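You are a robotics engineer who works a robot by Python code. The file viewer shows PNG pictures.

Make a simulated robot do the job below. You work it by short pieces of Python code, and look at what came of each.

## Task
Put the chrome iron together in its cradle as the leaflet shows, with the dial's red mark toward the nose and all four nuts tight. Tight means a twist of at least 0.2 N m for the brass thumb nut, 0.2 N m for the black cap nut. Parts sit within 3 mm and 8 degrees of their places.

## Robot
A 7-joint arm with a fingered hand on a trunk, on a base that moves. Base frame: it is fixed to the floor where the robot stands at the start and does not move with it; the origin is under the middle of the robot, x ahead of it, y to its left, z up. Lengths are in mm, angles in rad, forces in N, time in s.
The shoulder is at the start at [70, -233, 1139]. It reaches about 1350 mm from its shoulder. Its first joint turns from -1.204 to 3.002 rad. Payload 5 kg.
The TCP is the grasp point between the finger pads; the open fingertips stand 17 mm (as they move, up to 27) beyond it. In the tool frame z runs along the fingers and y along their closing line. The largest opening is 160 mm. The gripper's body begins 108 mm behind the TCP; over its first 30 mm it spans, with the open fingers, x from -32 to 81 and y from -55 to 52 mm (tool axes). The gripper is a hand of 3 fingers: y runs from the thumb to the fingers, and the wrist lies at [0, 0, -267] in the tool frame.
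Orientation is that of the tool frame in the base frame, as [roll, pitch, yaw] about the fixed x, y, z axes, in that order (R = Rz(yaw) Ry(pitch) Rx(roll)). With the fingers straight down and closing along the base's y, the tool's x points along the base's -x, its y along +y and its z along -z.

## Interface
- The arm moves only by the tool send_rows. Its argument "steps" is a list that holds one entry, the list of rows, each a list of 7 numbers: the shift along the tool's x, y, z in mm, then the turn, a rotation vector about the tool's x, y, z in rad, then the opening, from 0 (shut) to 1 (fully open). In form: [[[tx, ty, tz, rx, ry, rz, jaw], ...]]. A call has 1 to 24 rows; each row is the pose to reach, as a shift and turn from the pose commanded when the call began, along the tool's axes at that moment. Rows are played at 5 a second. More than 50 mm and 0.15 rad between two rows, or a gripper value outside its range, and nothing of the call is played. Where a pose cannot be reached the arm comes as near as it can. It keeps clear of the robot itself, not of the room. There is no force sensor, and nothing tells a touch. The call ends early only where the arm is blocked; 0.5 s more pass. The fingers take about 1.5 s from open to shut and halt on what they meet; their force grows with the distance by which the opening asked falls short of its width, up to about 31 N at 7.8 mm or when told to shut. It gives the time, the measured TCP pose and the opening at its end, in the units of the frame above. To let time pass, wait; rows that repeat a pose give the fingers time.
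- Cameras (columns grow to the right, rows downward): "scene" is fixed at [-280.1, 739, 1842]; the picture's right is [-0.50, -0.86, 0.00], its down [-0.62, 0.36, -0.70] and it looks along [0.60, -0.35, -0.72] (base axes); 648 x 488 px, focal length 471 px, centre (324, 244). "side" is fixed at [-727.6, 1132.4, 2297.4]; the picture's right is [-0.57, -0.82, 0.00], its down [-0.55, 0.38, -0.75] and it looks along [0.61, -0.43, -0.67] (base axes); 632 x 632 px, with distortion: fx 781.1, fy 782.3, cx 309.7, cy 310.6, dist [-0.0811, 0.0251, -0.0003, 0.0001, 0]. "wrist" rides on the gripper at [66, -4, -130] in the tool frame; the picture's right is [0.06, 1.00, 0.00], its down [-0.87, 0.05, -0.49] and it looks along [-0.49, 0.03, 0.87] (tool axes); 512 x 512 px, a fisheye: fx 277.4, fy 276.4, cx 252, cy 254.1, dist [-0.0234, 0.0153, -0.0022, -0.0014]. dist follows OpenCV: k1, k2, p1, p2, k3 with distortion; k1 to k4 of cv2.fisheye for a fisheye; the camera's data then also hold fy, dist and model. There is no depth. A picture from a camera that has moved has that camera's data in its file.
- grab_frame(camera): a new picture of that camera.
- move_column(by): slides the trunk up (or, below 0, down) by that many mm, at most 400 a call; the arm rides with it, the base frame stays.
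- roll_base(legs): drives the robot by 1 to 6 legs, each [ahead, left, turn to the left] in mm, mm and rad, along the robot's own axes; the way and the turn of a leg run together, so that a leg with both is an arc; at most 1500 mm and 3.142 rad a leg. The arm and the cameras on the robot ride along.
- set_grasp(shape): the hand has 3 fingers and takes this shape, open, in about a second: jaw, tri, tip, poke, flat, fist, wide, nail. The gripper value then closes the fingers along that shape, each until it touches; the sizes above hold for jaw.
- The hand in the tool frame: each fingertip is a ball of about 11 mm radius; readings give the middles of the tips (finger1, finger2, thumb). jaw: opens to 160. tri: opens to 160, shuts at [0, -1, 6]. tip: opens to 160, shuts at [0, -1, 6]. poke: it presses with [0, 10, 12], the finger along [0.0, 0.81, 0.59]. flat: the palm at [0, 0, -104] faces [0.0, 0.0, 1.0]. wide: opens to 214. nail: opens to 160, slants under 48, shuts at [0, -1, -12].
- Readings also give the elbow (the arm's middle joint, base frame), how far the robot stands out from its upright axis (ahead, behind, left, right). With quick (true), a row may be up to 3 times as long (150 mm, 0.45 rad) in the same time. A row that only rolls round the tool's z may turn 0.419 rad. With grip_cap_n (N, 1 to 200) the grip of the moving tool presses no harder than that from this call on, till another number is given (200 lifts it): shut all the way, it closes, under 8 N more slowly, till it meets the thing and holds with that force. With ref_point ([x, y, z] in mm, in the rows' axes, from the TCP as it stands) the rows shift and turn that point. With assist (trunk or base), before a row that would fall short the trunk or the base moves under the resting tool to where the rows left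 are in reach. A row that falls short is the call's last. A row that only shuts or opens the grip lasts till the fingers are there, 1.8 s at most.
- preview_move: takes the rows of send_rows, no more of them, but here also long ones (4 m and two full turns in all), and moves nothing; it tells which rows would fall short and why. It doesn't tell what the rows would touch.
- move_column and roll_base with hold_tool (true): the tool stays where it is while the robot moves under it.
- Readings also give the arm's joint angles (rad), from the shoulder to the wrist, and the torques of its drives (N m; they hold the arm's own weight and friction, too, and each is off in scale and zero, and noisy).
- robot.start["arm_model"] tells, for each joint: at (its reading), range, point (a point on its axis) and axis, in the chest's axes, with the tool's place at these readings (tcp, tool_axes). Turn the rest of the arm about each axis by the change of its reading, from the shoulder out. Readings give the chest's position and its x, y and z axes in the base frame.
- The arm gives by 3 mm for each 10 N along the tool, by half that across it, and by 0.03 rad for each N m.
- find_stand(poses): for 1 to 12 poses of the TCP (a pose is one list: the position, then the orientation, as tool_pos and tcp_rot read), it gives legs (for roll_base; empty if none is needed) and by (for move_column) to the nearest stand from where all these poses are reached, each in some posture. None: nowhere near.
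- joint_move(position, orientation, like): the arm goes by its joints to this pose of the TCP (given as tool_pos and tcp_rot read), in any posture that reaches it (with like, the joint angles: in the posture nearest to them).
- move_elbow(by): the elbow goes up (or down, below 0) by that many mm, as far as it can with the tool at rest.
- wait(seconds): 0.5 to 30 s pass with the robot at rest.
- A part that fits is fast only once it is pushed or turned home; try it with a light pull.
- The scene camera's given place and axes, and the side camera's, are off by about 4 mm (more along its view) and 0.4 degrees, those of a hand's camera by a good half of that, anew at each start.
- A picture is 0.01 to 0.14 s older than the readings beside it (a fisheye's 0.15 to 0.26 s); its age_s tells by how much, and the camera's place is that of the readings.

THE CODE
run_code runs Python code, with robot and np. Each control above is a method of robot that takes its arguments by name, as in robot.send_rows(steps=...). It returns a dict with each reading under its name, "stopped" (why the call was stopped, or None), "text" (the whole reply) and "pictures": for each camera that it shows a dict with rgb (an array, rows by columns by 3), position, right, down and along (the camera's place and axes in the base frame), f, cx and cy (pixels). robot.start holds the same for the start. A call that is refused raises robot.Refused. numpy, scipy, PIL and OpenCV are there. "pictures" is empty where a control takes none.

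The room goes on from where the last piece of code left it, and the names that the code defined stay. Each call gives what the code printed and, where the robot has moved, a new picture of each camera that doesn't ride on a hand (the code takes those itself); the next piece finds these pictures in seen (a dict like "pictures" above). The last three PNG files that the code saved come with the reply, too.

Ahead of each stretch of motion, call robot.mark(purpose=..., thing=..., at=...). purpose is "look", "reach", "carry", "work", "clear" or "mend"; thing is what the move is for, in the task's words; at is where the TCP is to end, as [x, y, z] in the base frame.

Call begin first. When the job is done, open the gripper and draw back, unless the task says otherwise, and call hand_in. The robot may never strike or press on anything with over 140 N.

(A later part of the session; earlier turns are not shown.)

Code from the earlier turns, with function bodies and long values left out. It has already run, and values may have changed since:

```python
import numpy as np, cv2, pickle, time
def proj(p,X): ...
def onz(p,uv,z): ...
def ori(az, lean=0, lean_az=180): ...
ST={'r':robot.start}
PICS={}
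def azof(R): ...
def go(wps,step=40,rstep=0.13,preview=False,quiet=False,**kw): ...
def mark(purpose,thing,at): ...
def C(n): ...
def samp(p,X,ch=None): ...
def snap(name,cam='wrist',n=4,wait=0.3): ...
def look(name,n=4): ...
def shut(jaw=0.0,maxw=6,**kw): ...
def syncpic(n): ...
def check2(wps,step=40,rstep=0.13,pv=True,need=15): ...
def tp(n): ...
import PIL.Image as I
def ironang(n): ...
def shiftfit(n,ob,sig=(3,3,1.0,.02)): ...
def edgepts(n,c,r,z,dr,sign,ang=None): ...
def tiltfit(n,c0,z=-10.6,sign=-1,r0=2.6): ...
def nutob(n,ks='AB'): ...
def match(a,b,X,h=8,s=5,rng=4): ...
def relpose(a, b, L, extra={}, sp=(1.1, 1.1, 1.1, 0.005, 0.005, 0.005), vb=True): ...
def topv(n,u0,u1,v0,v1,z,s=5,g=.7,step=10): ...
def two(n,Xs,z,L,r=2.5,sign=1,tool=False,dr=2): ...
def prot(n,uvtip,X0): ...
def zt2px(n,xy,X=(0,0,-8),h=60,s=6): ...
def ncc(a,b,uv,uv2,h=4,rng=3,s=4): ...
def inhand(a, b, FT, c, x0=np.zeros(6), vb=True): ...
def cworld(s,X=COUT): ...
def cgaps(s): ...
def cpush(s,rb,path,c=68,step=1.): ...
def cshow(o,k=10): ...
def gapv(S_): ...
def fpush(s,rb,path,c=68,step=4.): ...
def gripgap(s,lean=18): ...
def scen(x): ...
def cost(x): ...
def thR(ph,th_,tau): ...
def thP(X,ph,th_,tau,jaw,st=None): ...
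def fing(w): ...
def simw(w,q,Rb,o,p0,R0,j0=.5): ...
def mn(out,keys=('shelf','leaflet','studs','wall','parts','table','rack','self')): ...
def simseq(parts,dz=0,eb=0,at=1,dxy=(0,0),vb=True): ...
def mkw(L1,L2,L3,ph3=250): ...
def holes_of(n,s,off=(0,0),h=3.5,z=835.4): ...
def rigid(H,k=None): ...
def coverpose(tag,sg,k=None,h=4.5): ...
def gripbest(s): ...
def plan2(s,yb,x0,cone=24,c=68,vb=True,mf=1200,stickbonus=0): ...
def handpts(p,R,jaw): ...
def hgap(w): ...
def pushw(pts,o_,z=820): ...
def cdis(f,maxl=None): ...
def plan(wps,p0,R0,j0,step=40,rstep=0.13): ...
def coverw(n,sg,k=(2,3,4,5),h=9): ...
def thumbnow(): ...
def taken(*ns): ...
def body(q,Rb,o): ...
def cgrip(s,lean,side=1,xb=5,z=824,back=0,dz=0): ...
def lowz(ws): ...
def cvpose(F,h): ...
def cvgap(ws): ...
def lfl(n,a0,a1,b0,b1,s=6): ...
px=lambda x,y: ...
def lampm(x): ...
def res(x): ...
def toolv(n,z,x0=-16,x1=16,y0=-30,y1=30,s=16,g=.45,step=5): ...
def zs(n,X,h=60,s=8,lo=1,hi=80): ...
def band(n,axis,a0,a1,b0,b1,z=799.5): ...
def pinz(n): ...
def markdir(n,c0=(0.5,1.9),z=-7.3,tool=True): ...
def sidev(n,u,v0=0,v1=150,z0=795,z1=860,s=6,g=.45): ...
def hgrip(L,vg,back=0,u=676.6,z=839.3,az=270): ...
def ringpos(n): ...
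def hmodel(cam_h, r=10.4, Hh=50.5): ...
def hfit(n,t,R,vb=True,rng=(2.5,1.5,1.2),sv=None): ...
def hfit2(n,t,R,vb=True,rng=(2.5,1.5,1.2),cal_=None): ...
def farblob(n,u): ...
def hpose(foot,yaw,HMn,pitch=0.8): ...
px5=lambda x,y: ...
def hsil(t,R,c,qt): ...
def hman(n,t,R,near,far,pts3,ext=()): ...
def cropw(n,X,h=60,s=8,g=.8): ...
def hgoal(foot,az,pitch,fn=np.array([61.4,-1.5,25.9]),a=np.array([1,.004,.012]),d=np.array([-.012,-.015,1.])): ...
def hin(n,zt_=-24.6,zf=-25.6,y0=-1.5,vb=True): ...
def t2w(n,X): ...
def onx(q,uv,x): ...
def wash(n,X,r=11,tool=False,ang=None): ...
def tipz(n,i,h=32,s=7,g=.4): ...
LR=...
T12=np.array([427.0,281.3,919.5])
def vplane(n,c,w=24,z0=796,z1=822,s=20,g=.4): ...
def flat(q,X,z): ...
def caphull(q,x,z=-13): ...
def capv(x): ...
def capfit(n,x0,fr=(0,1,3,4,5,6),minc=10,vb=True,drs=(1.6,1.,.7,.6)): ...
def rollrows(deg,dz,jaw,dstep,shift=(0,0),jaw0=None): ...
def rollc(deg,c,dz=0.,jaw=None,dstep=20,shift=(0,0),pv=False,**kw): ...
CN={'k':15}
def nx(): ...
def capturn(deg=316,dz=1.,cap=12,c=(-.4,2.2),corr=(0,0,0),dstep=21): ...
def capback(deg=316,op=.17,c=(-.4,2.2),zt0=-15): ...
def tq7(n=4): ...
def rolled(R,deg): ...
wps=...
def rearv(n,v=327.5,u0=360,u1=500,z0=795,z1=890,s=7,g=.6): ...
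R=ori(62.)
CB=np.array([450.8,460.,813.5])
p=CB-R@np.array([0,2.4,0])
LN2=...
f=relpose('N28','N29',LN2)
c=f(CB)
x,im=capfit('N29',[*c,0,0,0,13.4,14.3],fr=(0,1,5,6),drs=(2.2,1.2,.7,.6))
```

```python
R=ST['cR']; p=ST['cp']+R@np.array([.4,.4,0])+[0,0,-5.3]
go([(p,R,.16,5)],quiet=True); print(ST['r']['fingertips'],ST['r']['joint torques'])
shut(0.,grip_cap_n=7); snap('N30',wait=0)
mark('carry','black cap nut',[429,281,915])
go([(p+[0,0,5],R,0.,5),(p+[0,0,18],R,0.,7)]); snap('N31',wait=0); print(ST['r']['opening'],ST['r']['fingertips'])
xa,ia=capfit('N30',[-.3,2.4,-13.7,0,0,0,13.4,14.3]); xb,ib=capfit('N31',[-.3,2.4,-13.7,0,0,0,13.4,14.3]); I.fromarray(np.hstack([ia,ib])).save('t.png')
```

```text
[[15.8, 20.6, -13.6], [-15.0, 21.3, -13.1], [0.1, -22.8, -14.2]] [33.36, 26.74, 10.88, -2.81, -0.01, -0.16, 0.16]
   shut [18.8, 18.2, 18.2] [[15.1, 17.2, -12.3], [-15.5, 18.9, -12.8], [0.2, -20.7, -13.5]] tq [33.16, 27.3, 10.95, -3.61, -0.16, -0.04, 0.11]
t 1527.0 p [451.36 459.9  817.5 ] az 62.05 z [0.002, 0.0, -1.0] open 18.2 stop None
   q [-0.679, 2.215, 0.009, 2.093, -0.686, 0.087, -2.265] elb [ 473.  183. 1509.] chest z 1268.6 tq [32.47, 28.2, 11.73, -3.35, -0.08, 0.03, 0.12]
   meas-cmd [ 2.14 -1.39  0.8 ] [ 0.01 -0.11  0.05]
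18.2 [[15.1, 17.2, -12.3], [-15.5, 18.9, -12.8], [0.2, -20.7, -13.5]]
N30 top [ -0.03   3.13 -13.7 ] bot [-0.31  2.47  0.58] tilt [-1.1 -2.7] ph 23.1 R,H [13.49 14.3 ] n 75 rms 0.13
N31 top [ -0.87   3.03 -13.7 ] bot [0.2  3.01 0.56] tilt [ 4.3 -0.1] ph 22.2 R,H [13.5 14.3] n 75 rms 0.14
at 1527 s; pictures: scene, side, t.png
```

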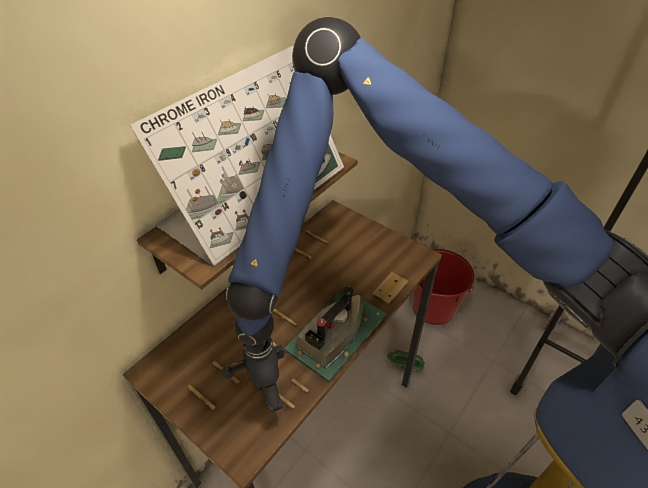

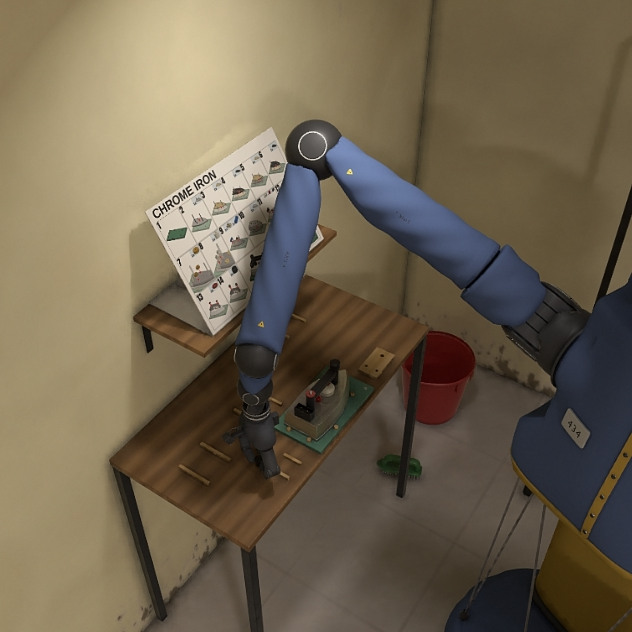

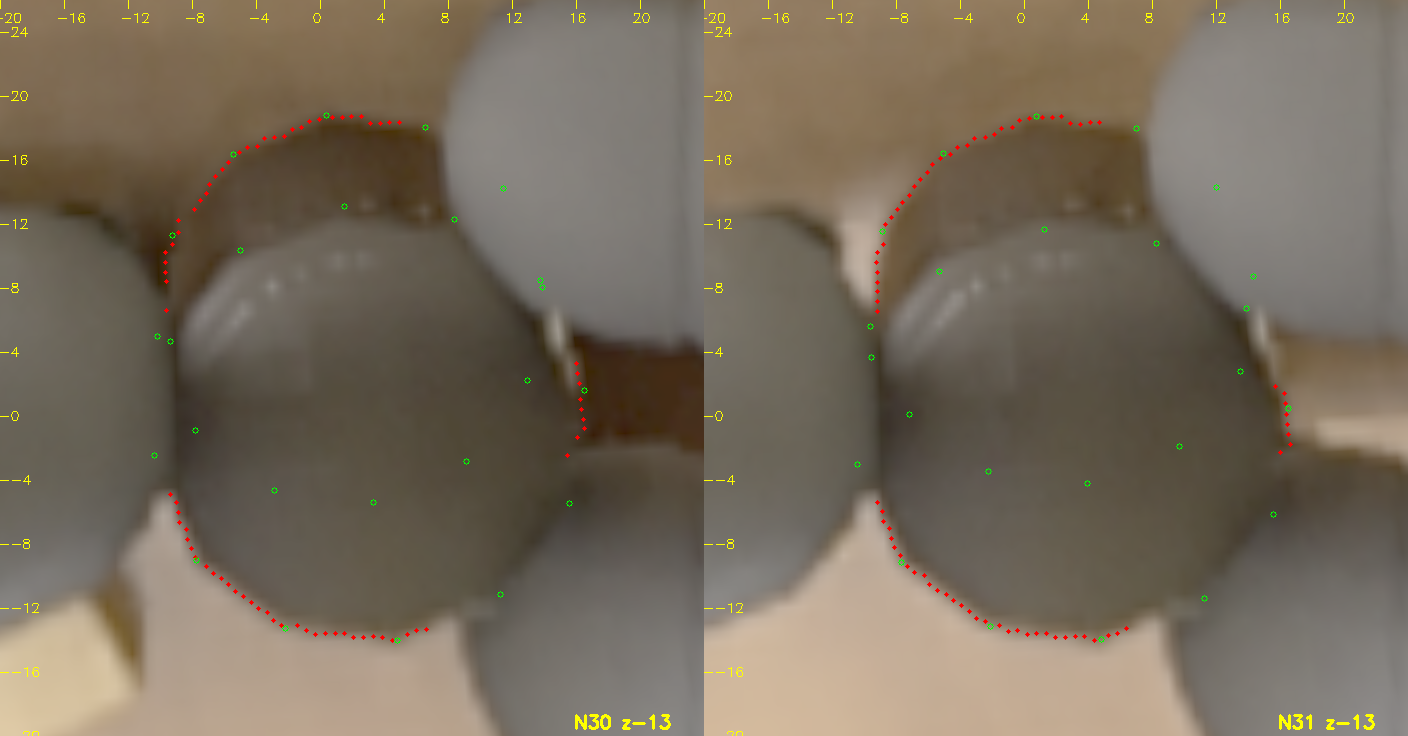

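```python
R=ori(77.); p=ST['cp'].copy()
tgt=np.array([429.,281.5,919.5+52])-R@np.array([0,-3,0])
wps=[(p+[0,-2,30],ori(63.),0.,14),(np.array([444,430,905.]),ori(67.),0.,22),(np.array([438,370,958.]),ori(72.),0.,24),(tgt,R,0.,22)]
if check2(wps):
    go(wps); look('N32')
    print(ST['r']['opening'],ST['r']['fingertips'])
    x32,im=capfit('N32',[-.2,2.9,-13.7,0,0,0,13.4,14.3]); x32b,im=capfit('N32',[-.2,2.9,-13.7,0,0,0,13.4,14.3],fr=(0,1,4,5,6)); I.fromarray(im).save('t.png')
    I.fromarray(PICS['N32']['rgb'].astype(np.uint8)).resize((1024,1024),I.BICUBIC).save('w.png')
    I.fromarray(np.hstack([topv('N32',415,443,267,295,919.5,s=26,g=.7,step=2),topv('N32',415,443,267,295,909.3,s=26,g=.6,step=2)])).save('t2.png')
    f=relpose('W12','N32',LR); print(t2w('N32',f(T12)))
```

```text
sim q [ 0.08  2.3  -0.58  2.36 -0.75  0.23 -2.7 ] elb [ 368.  -30. 1623.] err 0.0 {'shelf': 63, 'leaflet': 66} margin 0.16 j4
15 rows: every row is in reach
t 1530.4 p [430.11 279.58 971.9 ] az 76.83 z [-0.002, 0.0, -1.0] open 18.2 stop None
   q [0.077, 2.306, -0.583, 2.36, -0.745, 0.225, -2.697] elb [ 359.  -27. 1633.] chest z 1268.7 tq [12.62, 36.57, 10.31, -6.35, -0.09, 0.01, 0.15]
   meas-cmd [-1.81 -1.24  0.4 ] [ 0.02  0.09 -0.17]
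18.2 [[15.1, 17.2, -12.3], [-15.5, 18.9, -12.8], [0.2, -20.7, -13.5]]
N32 top [ -0.89   2.99 -13.7 ] bot [0.18 2.69 0.56] tilt [ 4.3 -1.2] ph 21.6 R,H [13.33 14.3 ] n 76 rms 0.19
N32 top [ -0.26   2.87 -13.7 ] bot [-0.26  2.59  0.6 ] tilt [ 0.  -1.1] ph 22.8 R,H [13.32 14.3 ] n 75 rms 0.19
dp [ 0.23  0.1  -2.01] [ 0.08 -0.1   0.03] res [[2.1, -0.9], [-0.4, 0.1], [-0.4, 0.0], [0.1, -0.0], [-0.2, 0.2], [-0.3, 0.1], [-0.0, -0.0], [0.1, 0.1], [0.1, -0.1], [0.5, 0.6], [0.7, -0.1], [-1.1, -0.4]] [0.75, 0.98, 0.99, 0.96, 0.98, 0.95, 0.99, 0.94, 0.97, 0.97, 0.92, 0.85]
[426.68 281.14 921.52]
at 1531 s; pictures: scene, side, t.png, w.png, t2.png
```

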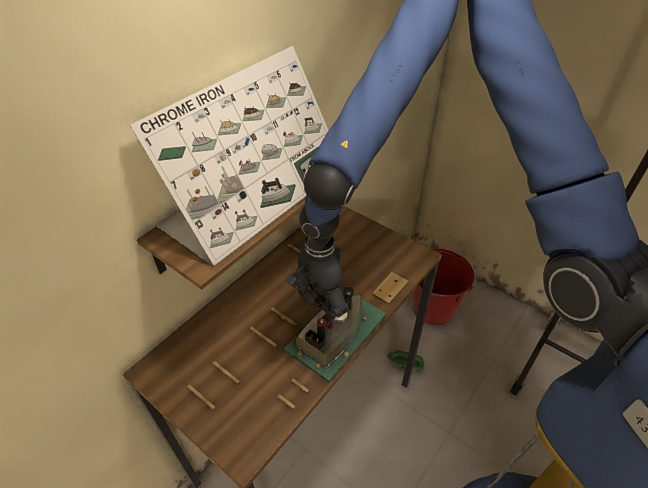

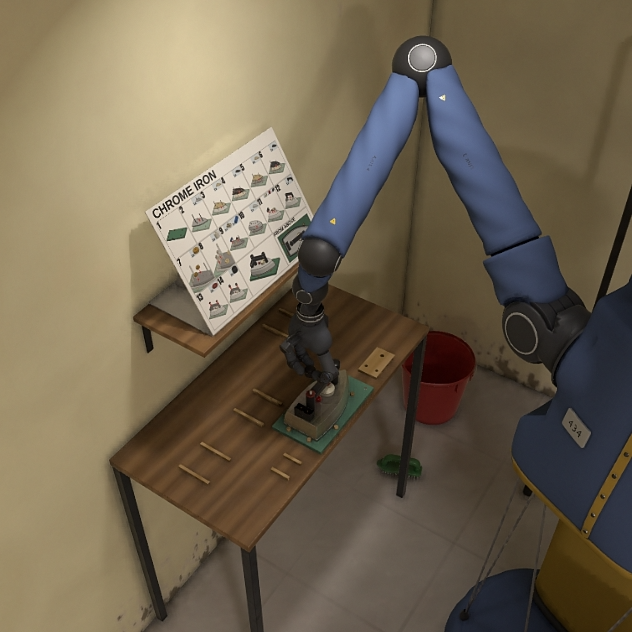

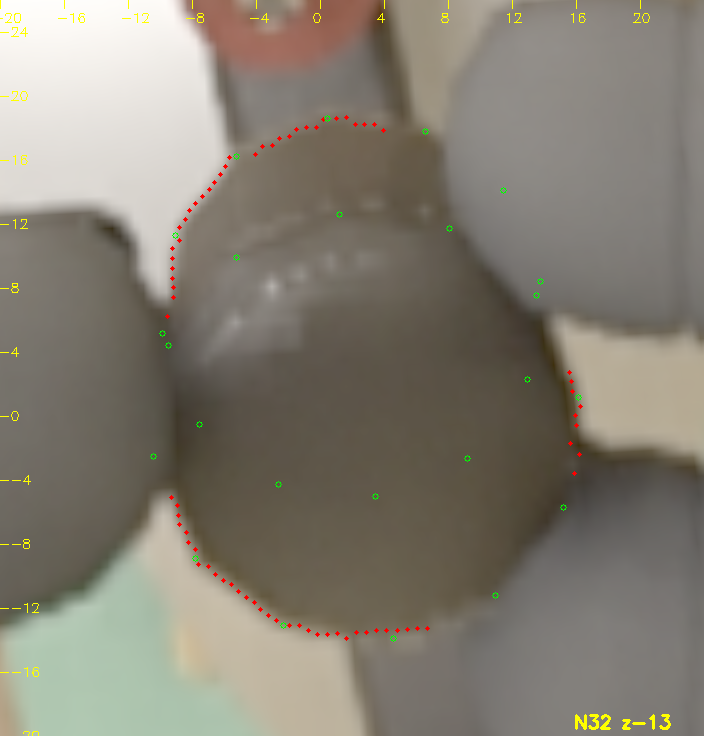

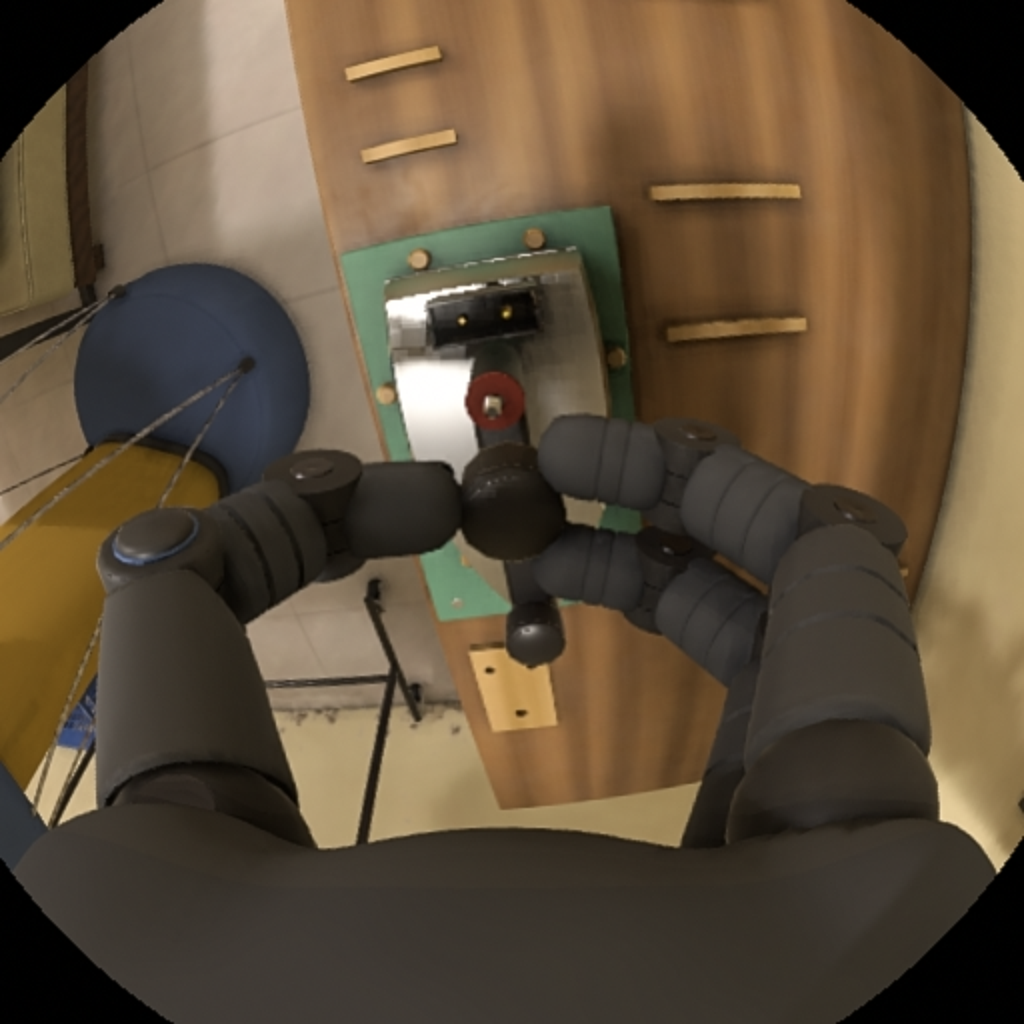

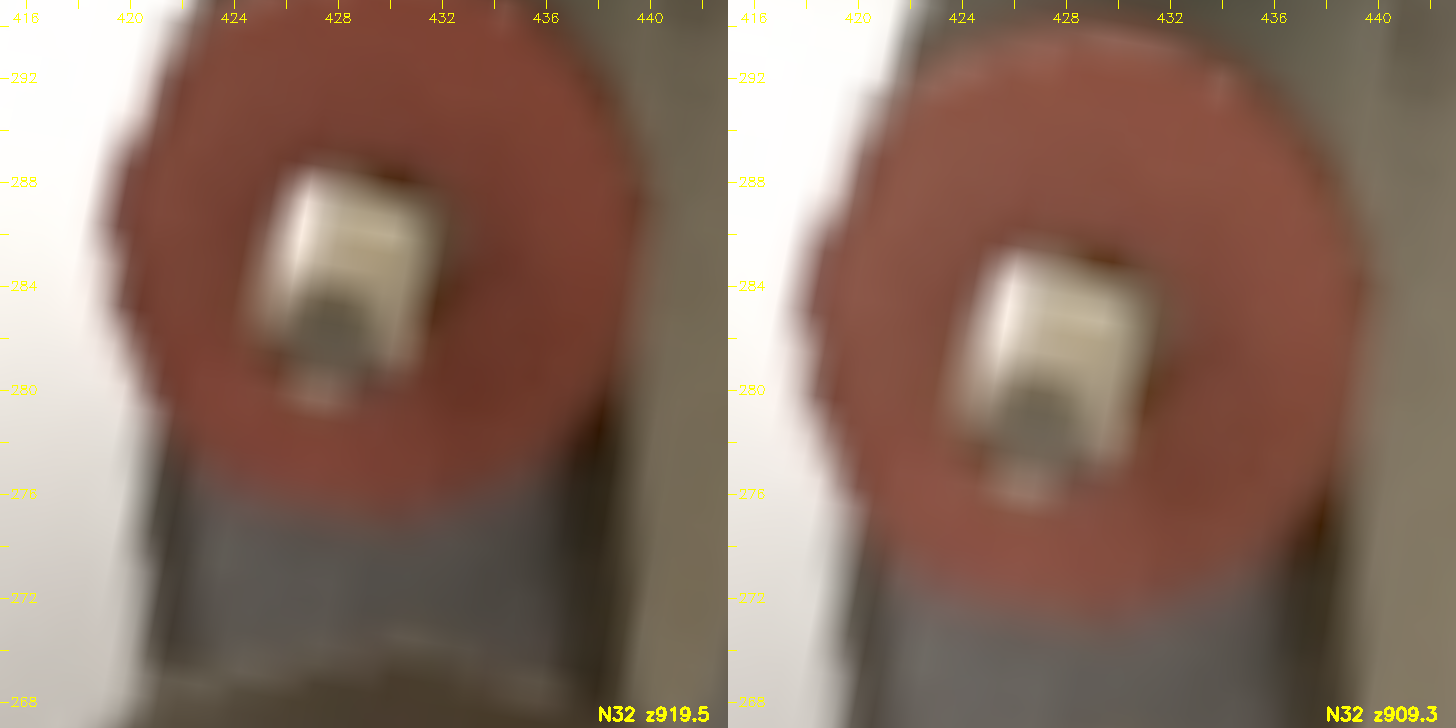

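```python
uv=np.ravel(proj(C('N32'),np.array([427.7,282.1,919.5]))); T32=np.ravel(onz(C('N32'),uv,921.3)); print(T32)
syncpic('N32'); R=ori(77.); cb=np.array([-.2,2.65,.6])
p=T32+[0,0,3.2]-R@cb
go([(p+[0,0,12],R,0.,16),(p,R,0.,6)]); look('N33')
print(ST['r']['opening'],ST['r']['fingertips'])
LR2=[(428,449.3,805.5,6),(380,449.3,805.5,6),(428,399.4,805.5,6),(380,399.4,805.5,6),(524,353,805,7),(614,353,805,8),(524,273,805,7),(614,273,805,8),(499,348,810,6),(357,348,810,6),(490,267,815,6),(365,267,815,6),(395,336,815,6),(459,336,815,6),(397,-10,807.7,8),(349,-194,799.5,8)]
f=relpose('N32','N33',LR2); print(f(T32)); T33=t2w('N33',f(T32))
x33,im=capfit('N33',[-.2,2.9,-13.7,0,0,0,13.4,14.3],fr=(0,1,4,5,6)); I.fromarray(im).save('t.png')
```

```text
[427.85 282.72 921.3 ]
t 1532.3 p [427.07 284.19 924.8 ] az 76.83 z [-0.002, -0.002, -1.0] open 18.2 stop None
   q [0.003, 2.231, -0.576, 2.356, -0.737, 0.127, -2.69] elb [ 394.  -13. 1596.] chest z 1268.5 tq [14.76, 38.49, 10.39, -3.32, -0.02, -0.14, 0.23]
   meas-cmd [ 1.76  0.68 -0.3 ] [-0.09  0.11 -0.17]
18.2 [[15.1, 17.2, -12.3], [-15.5, 18.9, -12.8], [0.2, -20.7, -13.5]]
dp [-1.29 -0.72 -0.09] [-0.11  0.01  0.  ] res [[0.3, -0.1], [0.1, 0.0], [-0.2, 0.2], [-0.2, 0.1], [0.2, 0.0], [0.1, 0.0], [-0.1, 0.0], [0.1, -0.1], [-0.3, -0.5], [-0.4, 0.2], [0.6, -0.1], [0.1, 0.1], [-0.1, 0.1], [0.2, -0.3], [-0.9, 0.3]] [0.98, 0.99, 0.96, 0.98, 0.98, 0.99, 0.91, 0.98, 0.96, 0.98, 0.91, 0.98, 0.97, 0.97, 0.75]
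[-0.19  2.4   3.7 ]
N33 top [ -0.18   2.91 -13.7 ] bot [-0.18  2.75  0.6 ] tilt [ 0.  -0.6] ph 24.0 R,H [13.38 14.3 ] n 74 rms 0.22
at 1533 s; pictures: scene, side, t.png
```

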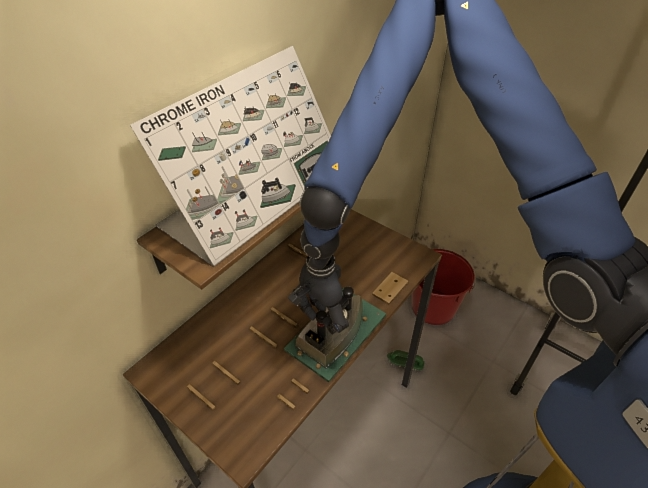

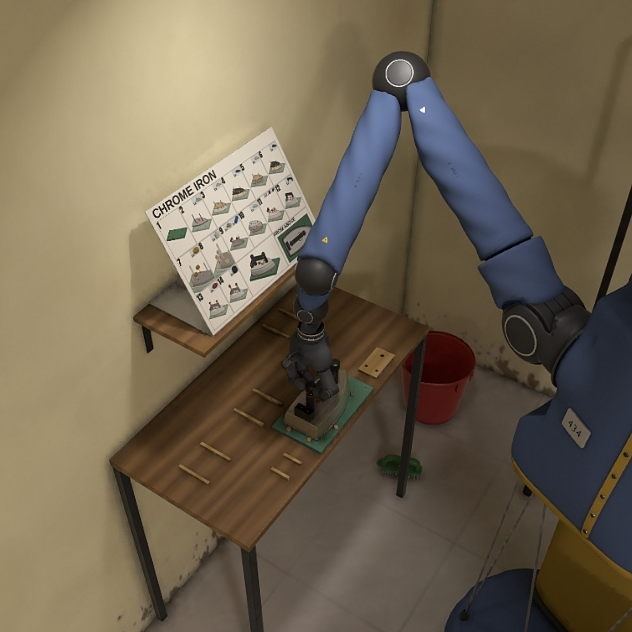

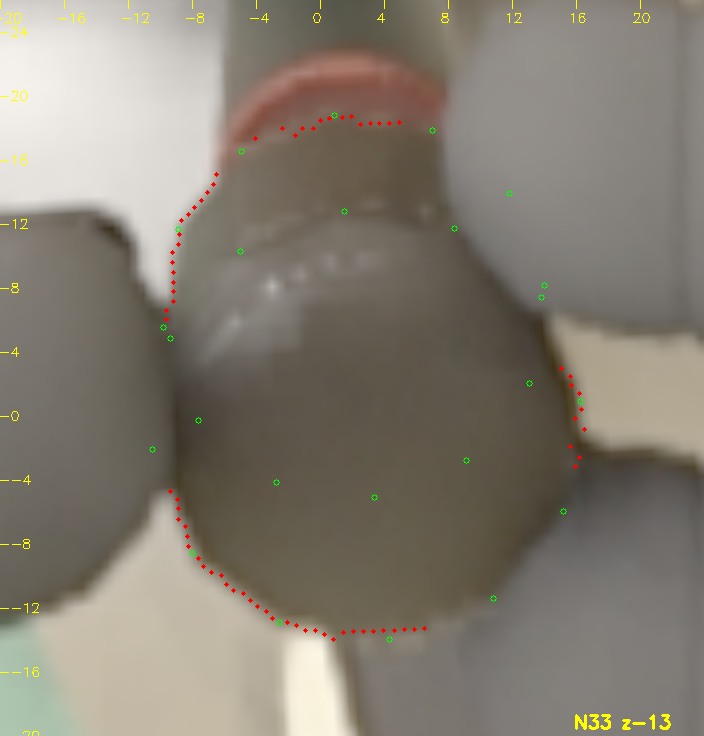

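```python
R=ST['cR']; p=ST['cp']+R@np.array([-.2,-.4,0])+[0,0,-7.5]
go([(p,R,0.,2.5)]); look('N34')
f=relpose('N33','N34',LR2); print(f(T33),ST['r']['fingertips'],ST['r']['joint torques'])
I.fromarray(np.hstack([toolv(n,-13,-20,26,-20,24,s=16,g=.45,step=4) for n in ('N33','N34')])).save('t.png')
```

```text
t 1534.0 p [427.62 283.12 915.4 ] az 76.83 z [-0.002, -0.002, -1.0] open 16.1 stop None
   q [-0.007, 2.218, -0.576, 2.354, -0.735, 0.112, -2.691] elb [ 399.  -14. 1591.] chest z 1268.5 tq [14.98, 38.66, 10.04, -3.22, -0.24, 0.0, 0.16]
   meas-cmd [ 2.75 -0.28 -2.2 ] [-0.09  0.11 -0.17]
dp [-0.43  0.93  1.35] [ 0.09 -0.03 -0.15] res [[-0.1, -0.0], [-0.0, -0.0], [0.2, -0.1], [-0.0, 0.0], [0.2, -0.0], [0.0, 0.0], [0.0, -0.1], [-0.0, 0.2], [0.3, 0.1], [-0.2, -0.1], [-0.5, -0.3], [0.2, -0.1], [-0.0, 0.2], [-0.2, -0.0], [0.1, 0.2]] [0.99, 0.99, 0.97, 0.98, 0.98, 0.99, 0.96, 0.99, 0.99, 0.94, 0.88, 0.96, 0.97, 0.96, 0.61]
[-0.26  2.12 -4.15] [[15.6, 17.2, -12.1], [-15.4, 17.8, -11.4], [-0.1, -19.8, -13.9]] [14.32, 38.51, 9.74, -4.17, -0.33, 0.02, 0.15]
at 1535 s; pictures: scene, side, t.png
```

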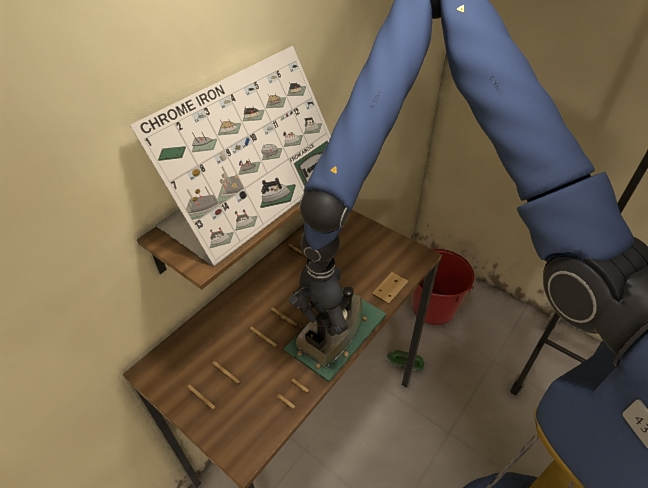

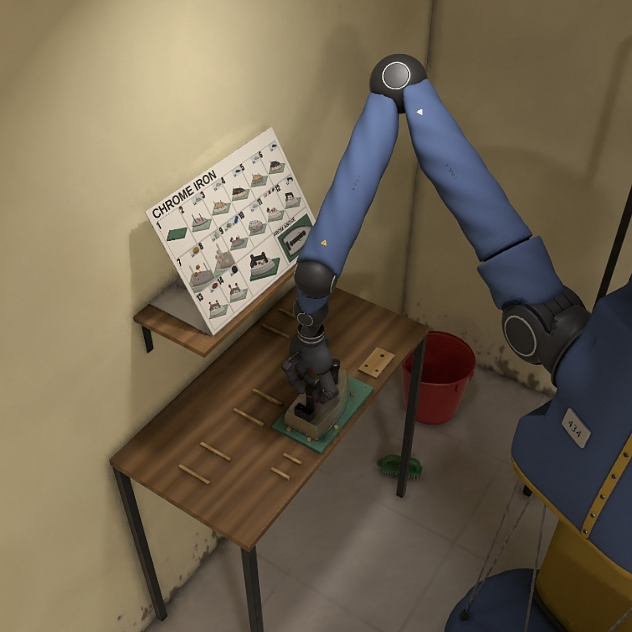

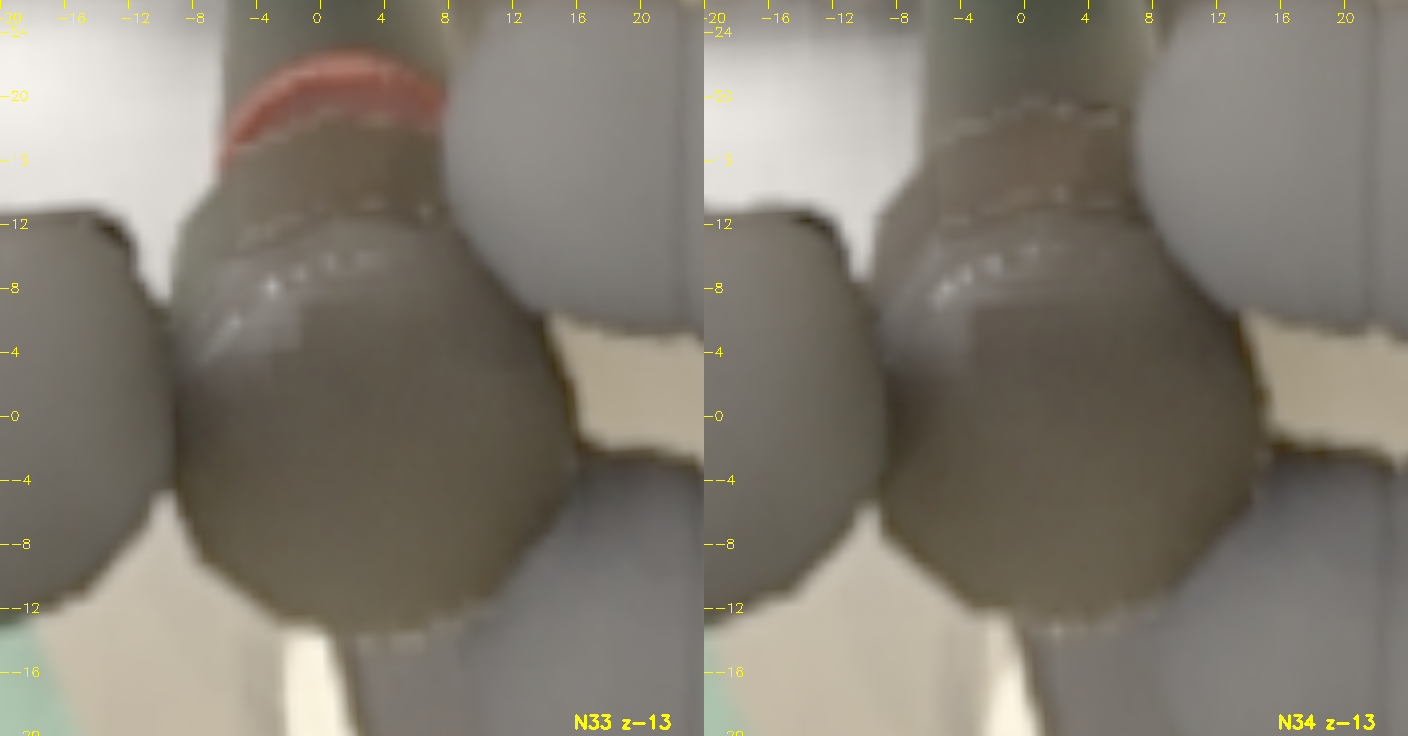

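```python
mark('work','black cap nut',ST['cp']); CN['k']=35
rollc(312,(0,2.3),dz=1.3,shift=(.2,0),dstep=21,grip_cap_n=10); a=nx(); snap(a,wait=0); print(ST['r']['fingertips'])
n,x,im=capback(deg=314,c=(0,2.3))
f=relpose('N33',n,LR2,vb=False); print(f(T33))
I.fromarray(np.hstack([toolv(a,-13,-20,26,-20,24,s=16,g=.45,step=4),im])).save('t.png')
```

```text
t 1538.5 stop None open 15.3 j7 2.723 tq [11.91, 39.96, 12.6, -3.71, -0.74, -0.25, 0.15] meas-cmd [ 2.2  0.4 -0.3]
[[15.6, 17.2, -12.1], [-15.0, 17.8, -11.2], [-0.1, -19.8, -13.9]]
t 1543.7 stop None open 25.8 j7 -2.737 tq [15.26, 38.17, 9.65, -3.4, 0.06, -0.08, 0.4] meas-cmd [ 1.8 -0.5 -1.4]
N36 top [  0.31   1.87 -15.  ] bot [ 0.31  1.87 -0.7 ] tilt [0. 0.] ph 9.6 R,H [13.09 14.3 ] n 130 rms 0.2
   world phase 9.8
[-0.57  2.32 -6.14]
at 1544 s; pictures: scene, side, t.png
```

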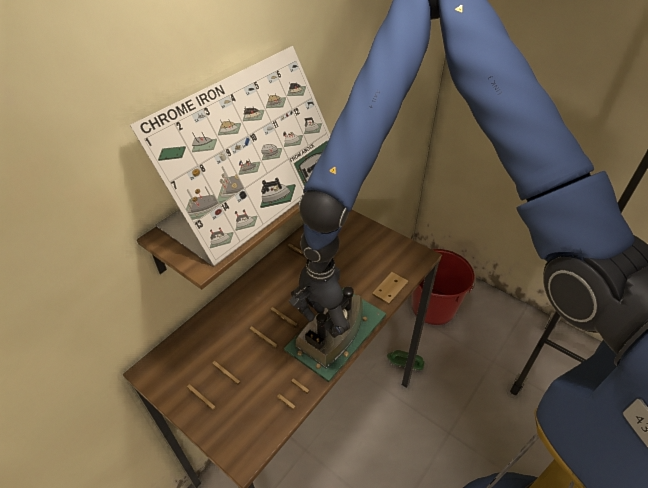

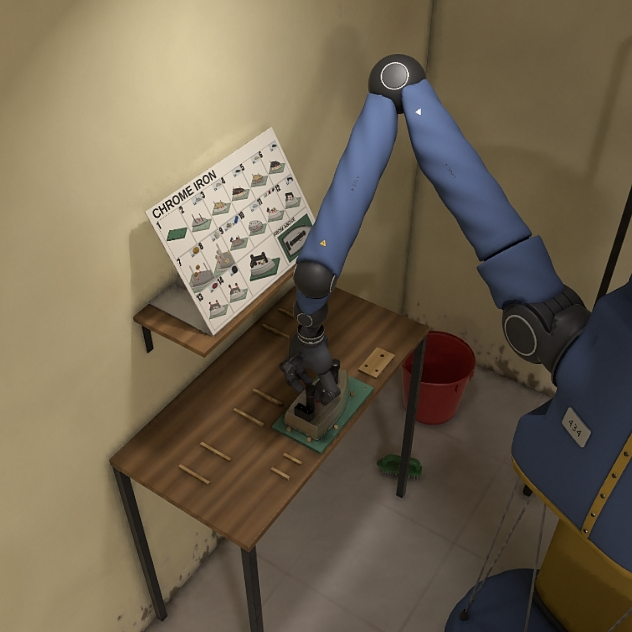

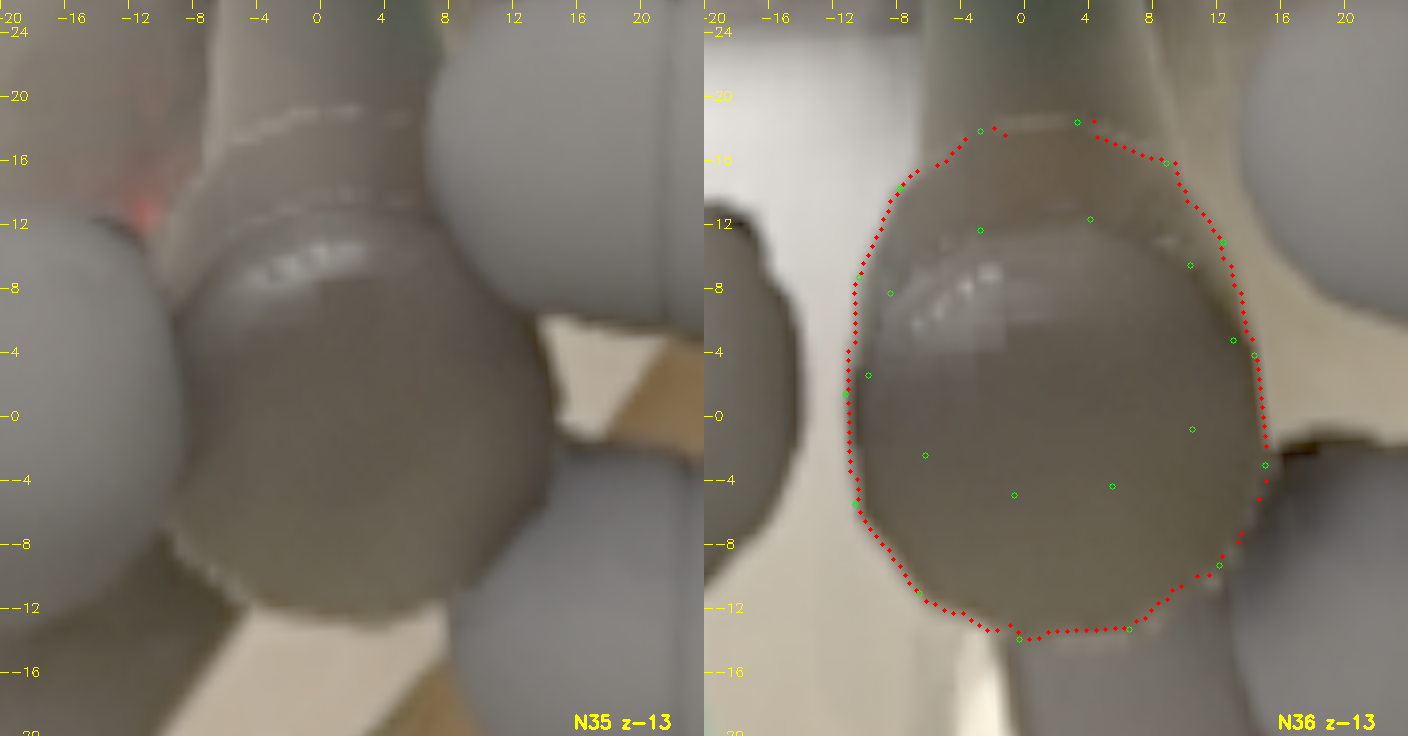

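```python
ims=[]; ph=9.8; dzc=1.3
for k in range(2):
    corr=np.r_[np.clip(np.array([x[0]+.2,x[1]-2.3])*.5,-.8,.8),dzc]; dzc=0
    a=capturn(deg=314,dz=.9,corr=corr,c=(-.2,2.3)); tips=np.array(ST['r']['fingertips'])
    if tips[0,1]<13 or tips[2,2]<-15.3: print('RESISTS'); ims.append(np.hstack([toolv(a,-13,-20,26,-20,24,s=16,g=.45,step=4)]*2)); break
    n,x,im=capback(deg=314,c=(-.2,2.3)); f=relpose('N33',n,LR2,vb=False); print(f(T33))
    ims.append(np.hstack([toolv(a,-13,-20,26,-20,24,s=16,g=.45,step=4),im]))
    ph1=(azof(PICS[n]['tR'])-x[5])%30; dev=((ph1-(ph-314))+15)%30-15; ph=ph1; print('   lag',round(dev,1))
    if abs(dev)>6: break
I.fromarray(np.vstack(ims)).save('t.png')
```

```text
t 1548.7 stop None open 14.6 j7 2.735 tq [11.94, 39.88, 13.97, -3.69, 0.09, -0.31, 0.2] meas-cmd [ 3.5  1.3 -0.4]
[[15.6, 15.9, -12.2], [-14.6, 17.8, -11.3], [-0.3, -21.1, -13.7]]
t 1553.5 stop None open 27.3 j7 -2.73 tq [14.64, 37.9, 9.87, -3.77, 0.11, -0.01, 0.13] meas-cmd [ 1.9 -0.5 -1.5]
N38 top [ -0.62   2.09 -15.  ] bot [-0.62  2.09 -0.7 ] tilt [0. 0.] ph 22.0 R,H [13.2 14.3] n 129 rms 0.19
   world phase 26.9
[-0.68  2.51 -8.2 ]
   lag 1.1
t 1559.2 stop None open 14.4 j7 2.731 tq [11.73, 42.02, 12.02, -2.82, -1.13, -0.04, 0.15] meas-cmd [ 1.5  0.7 -0.5]
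[[14.7, 15.7, -12.2], [-15.6, 18.7, -11.6], [0.2, -21.1, -14.5]]
t 1564.2 stop None open 28.4 j7 -2.728 tq [15.62, 39.25, 10.05, -4.18, 0.01, 0.03, 0.18] meas-cmd [ 2.8  2.  -1.9]
N40 top [ -0.01   2.25 -15.  ] bot [-0.01  2.25 -0.7 ] tilt [0. 0.] ph 10.7 R,H [13.13 14.3 ] n 133 rms 0.21
   world phase 8.4
[-0.95  2.36 -8.13]
   lag -4.5
at 1565 s; pictures: scene, side, t.png
```

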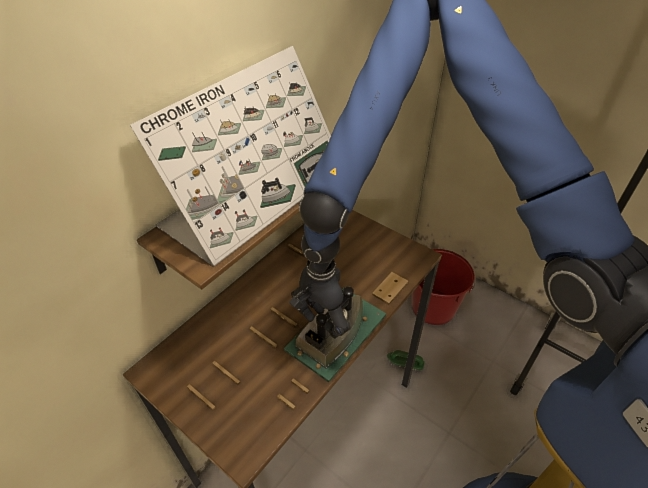

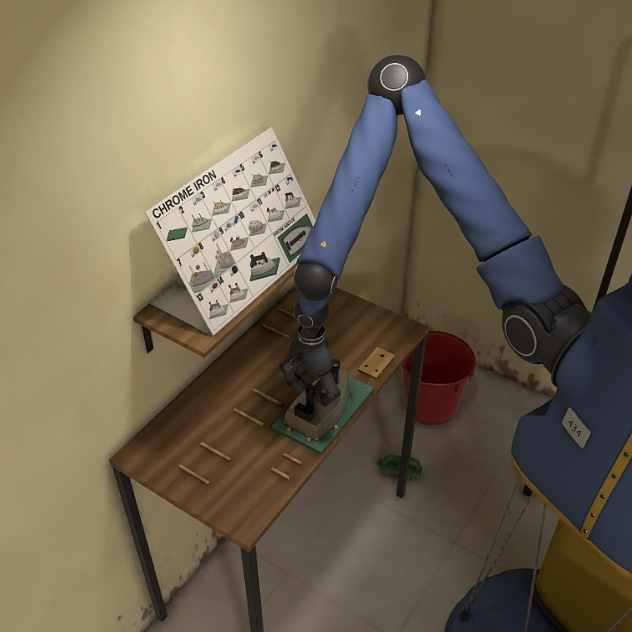

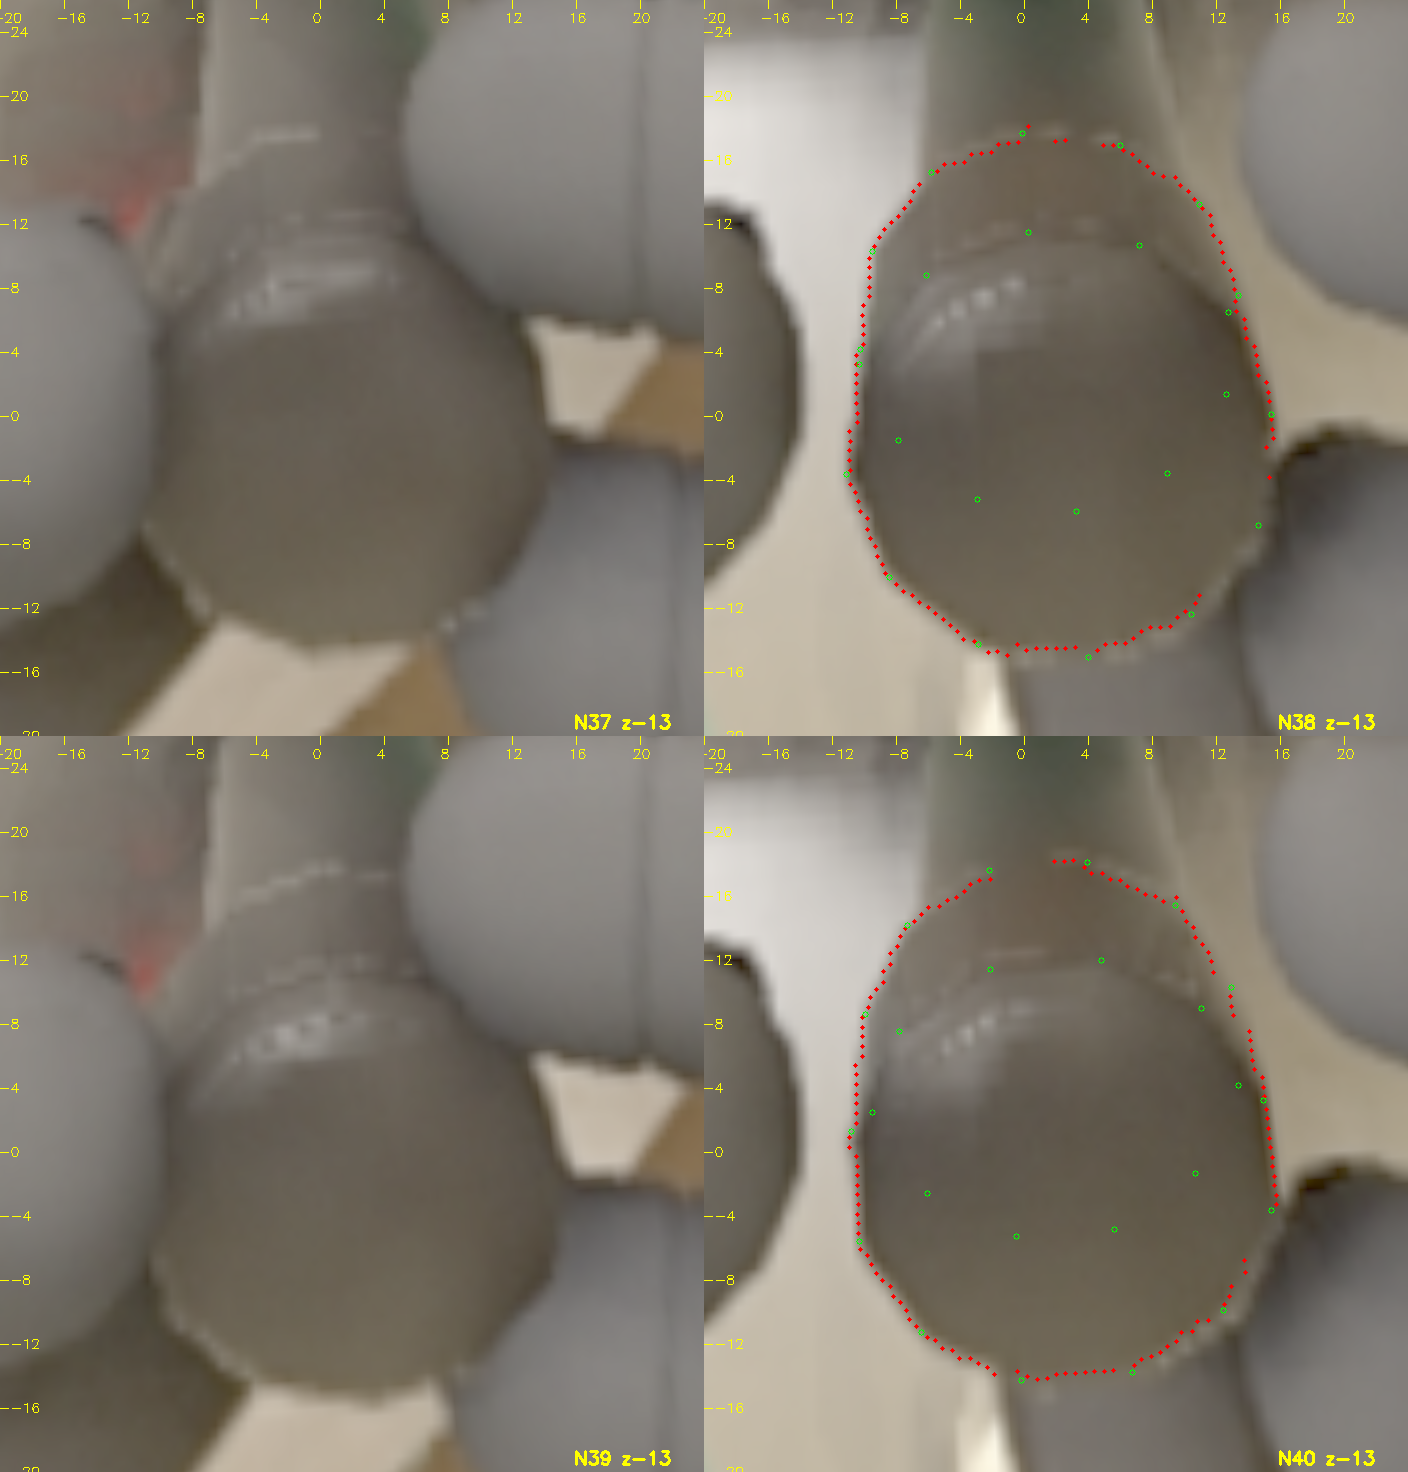

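```python
def capturn2(corr,parts=(105,105,104),dz=.9,cap=12,c=(-.2,2.3)):
    R=ST['cR']; p=ST['cp']+R@np.array(corr,float)
    go([(p,R,0.),(p,R,0.)],quiet=True,grip_cap_n=cap); done=0
    for d in parts:
        rollc(d,c,dz=dz*d/314,jaw=0.,dstep=21); done+=d; tips=np.array(ST['r']['fingertips']); print('     ',tips.tolist())
        if tips[0,1]<13.5 or tips[2,2]<-15.5 or ST['r']['joint torques'][6]>.36: return done,True
    return done,False
corr=np.r_[np.clip(np.array([x[0]+.2,x[1]-2.3])*.5,-.8,.8),.6]
done,res=capturn2(corr); a=nx(); look(a); print(done,res,ST['r']['joint torques'])
xa,ia=capfit(a,[-.5,2.3,-15,0,0,0,13.3,14.3],fr=(0,1,5,6)); print('   world phase',round((azof(PICS[a]['tR'])-xa[5])%30,1),'expected',round((ph-done)%30,1))
I.fromarray(ia).save('t.png')
```

```text
t 1567.6 stop None open 14.2 j7 -0.906 tq [15.23, 40.24, 11.86, -3.21, 1.18, 0.21, -0.16] meas-cmd [ 3.1 -2.2 -2. ]
      [[15.3, 15.4, -11.9], [-15.0, 17.5, -11.9], [-0.3, -19.8, -13.3]]
t 1569.2 stop None open 13.5 j7 0.911 tq [13.15, 41.51, 14.75, -6.45, 0.15, -1.23, 0.21] meas-cmd [ 2.2 -0.3 -0.9]
      [[15.3, 15.4, -11.9], [-15.0, 17.5, -11.9], [0.1, -21.3, -14.2]]
t 1570.7 stop None open 13.4 j7 2.728 tq [12.5, 41.36, 12.62, -5.15, -0.59, -0.76, 0.05] meas-cmd [ 2.3  0.2 -1.4]
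      [[15.1, 14.9, -11.6], [-15.1, 16.6, -10.9], [0.1, -21.3, -14.2]]
314 False [11.97, 41.32, 13.42, -4.5, -0.71, -0.39, 0.1]
N41 top [ -0.55   0.97 -15.  ] bot [-0.55  0.97 -0.7 ] tilt [0. 0.] ph 9.8 R,H [13.73 14.3 ] n 51 rms 0.27
   world phase 25.2 expected 24.4
at 1571 s; pictures: scene, side, t.png
```

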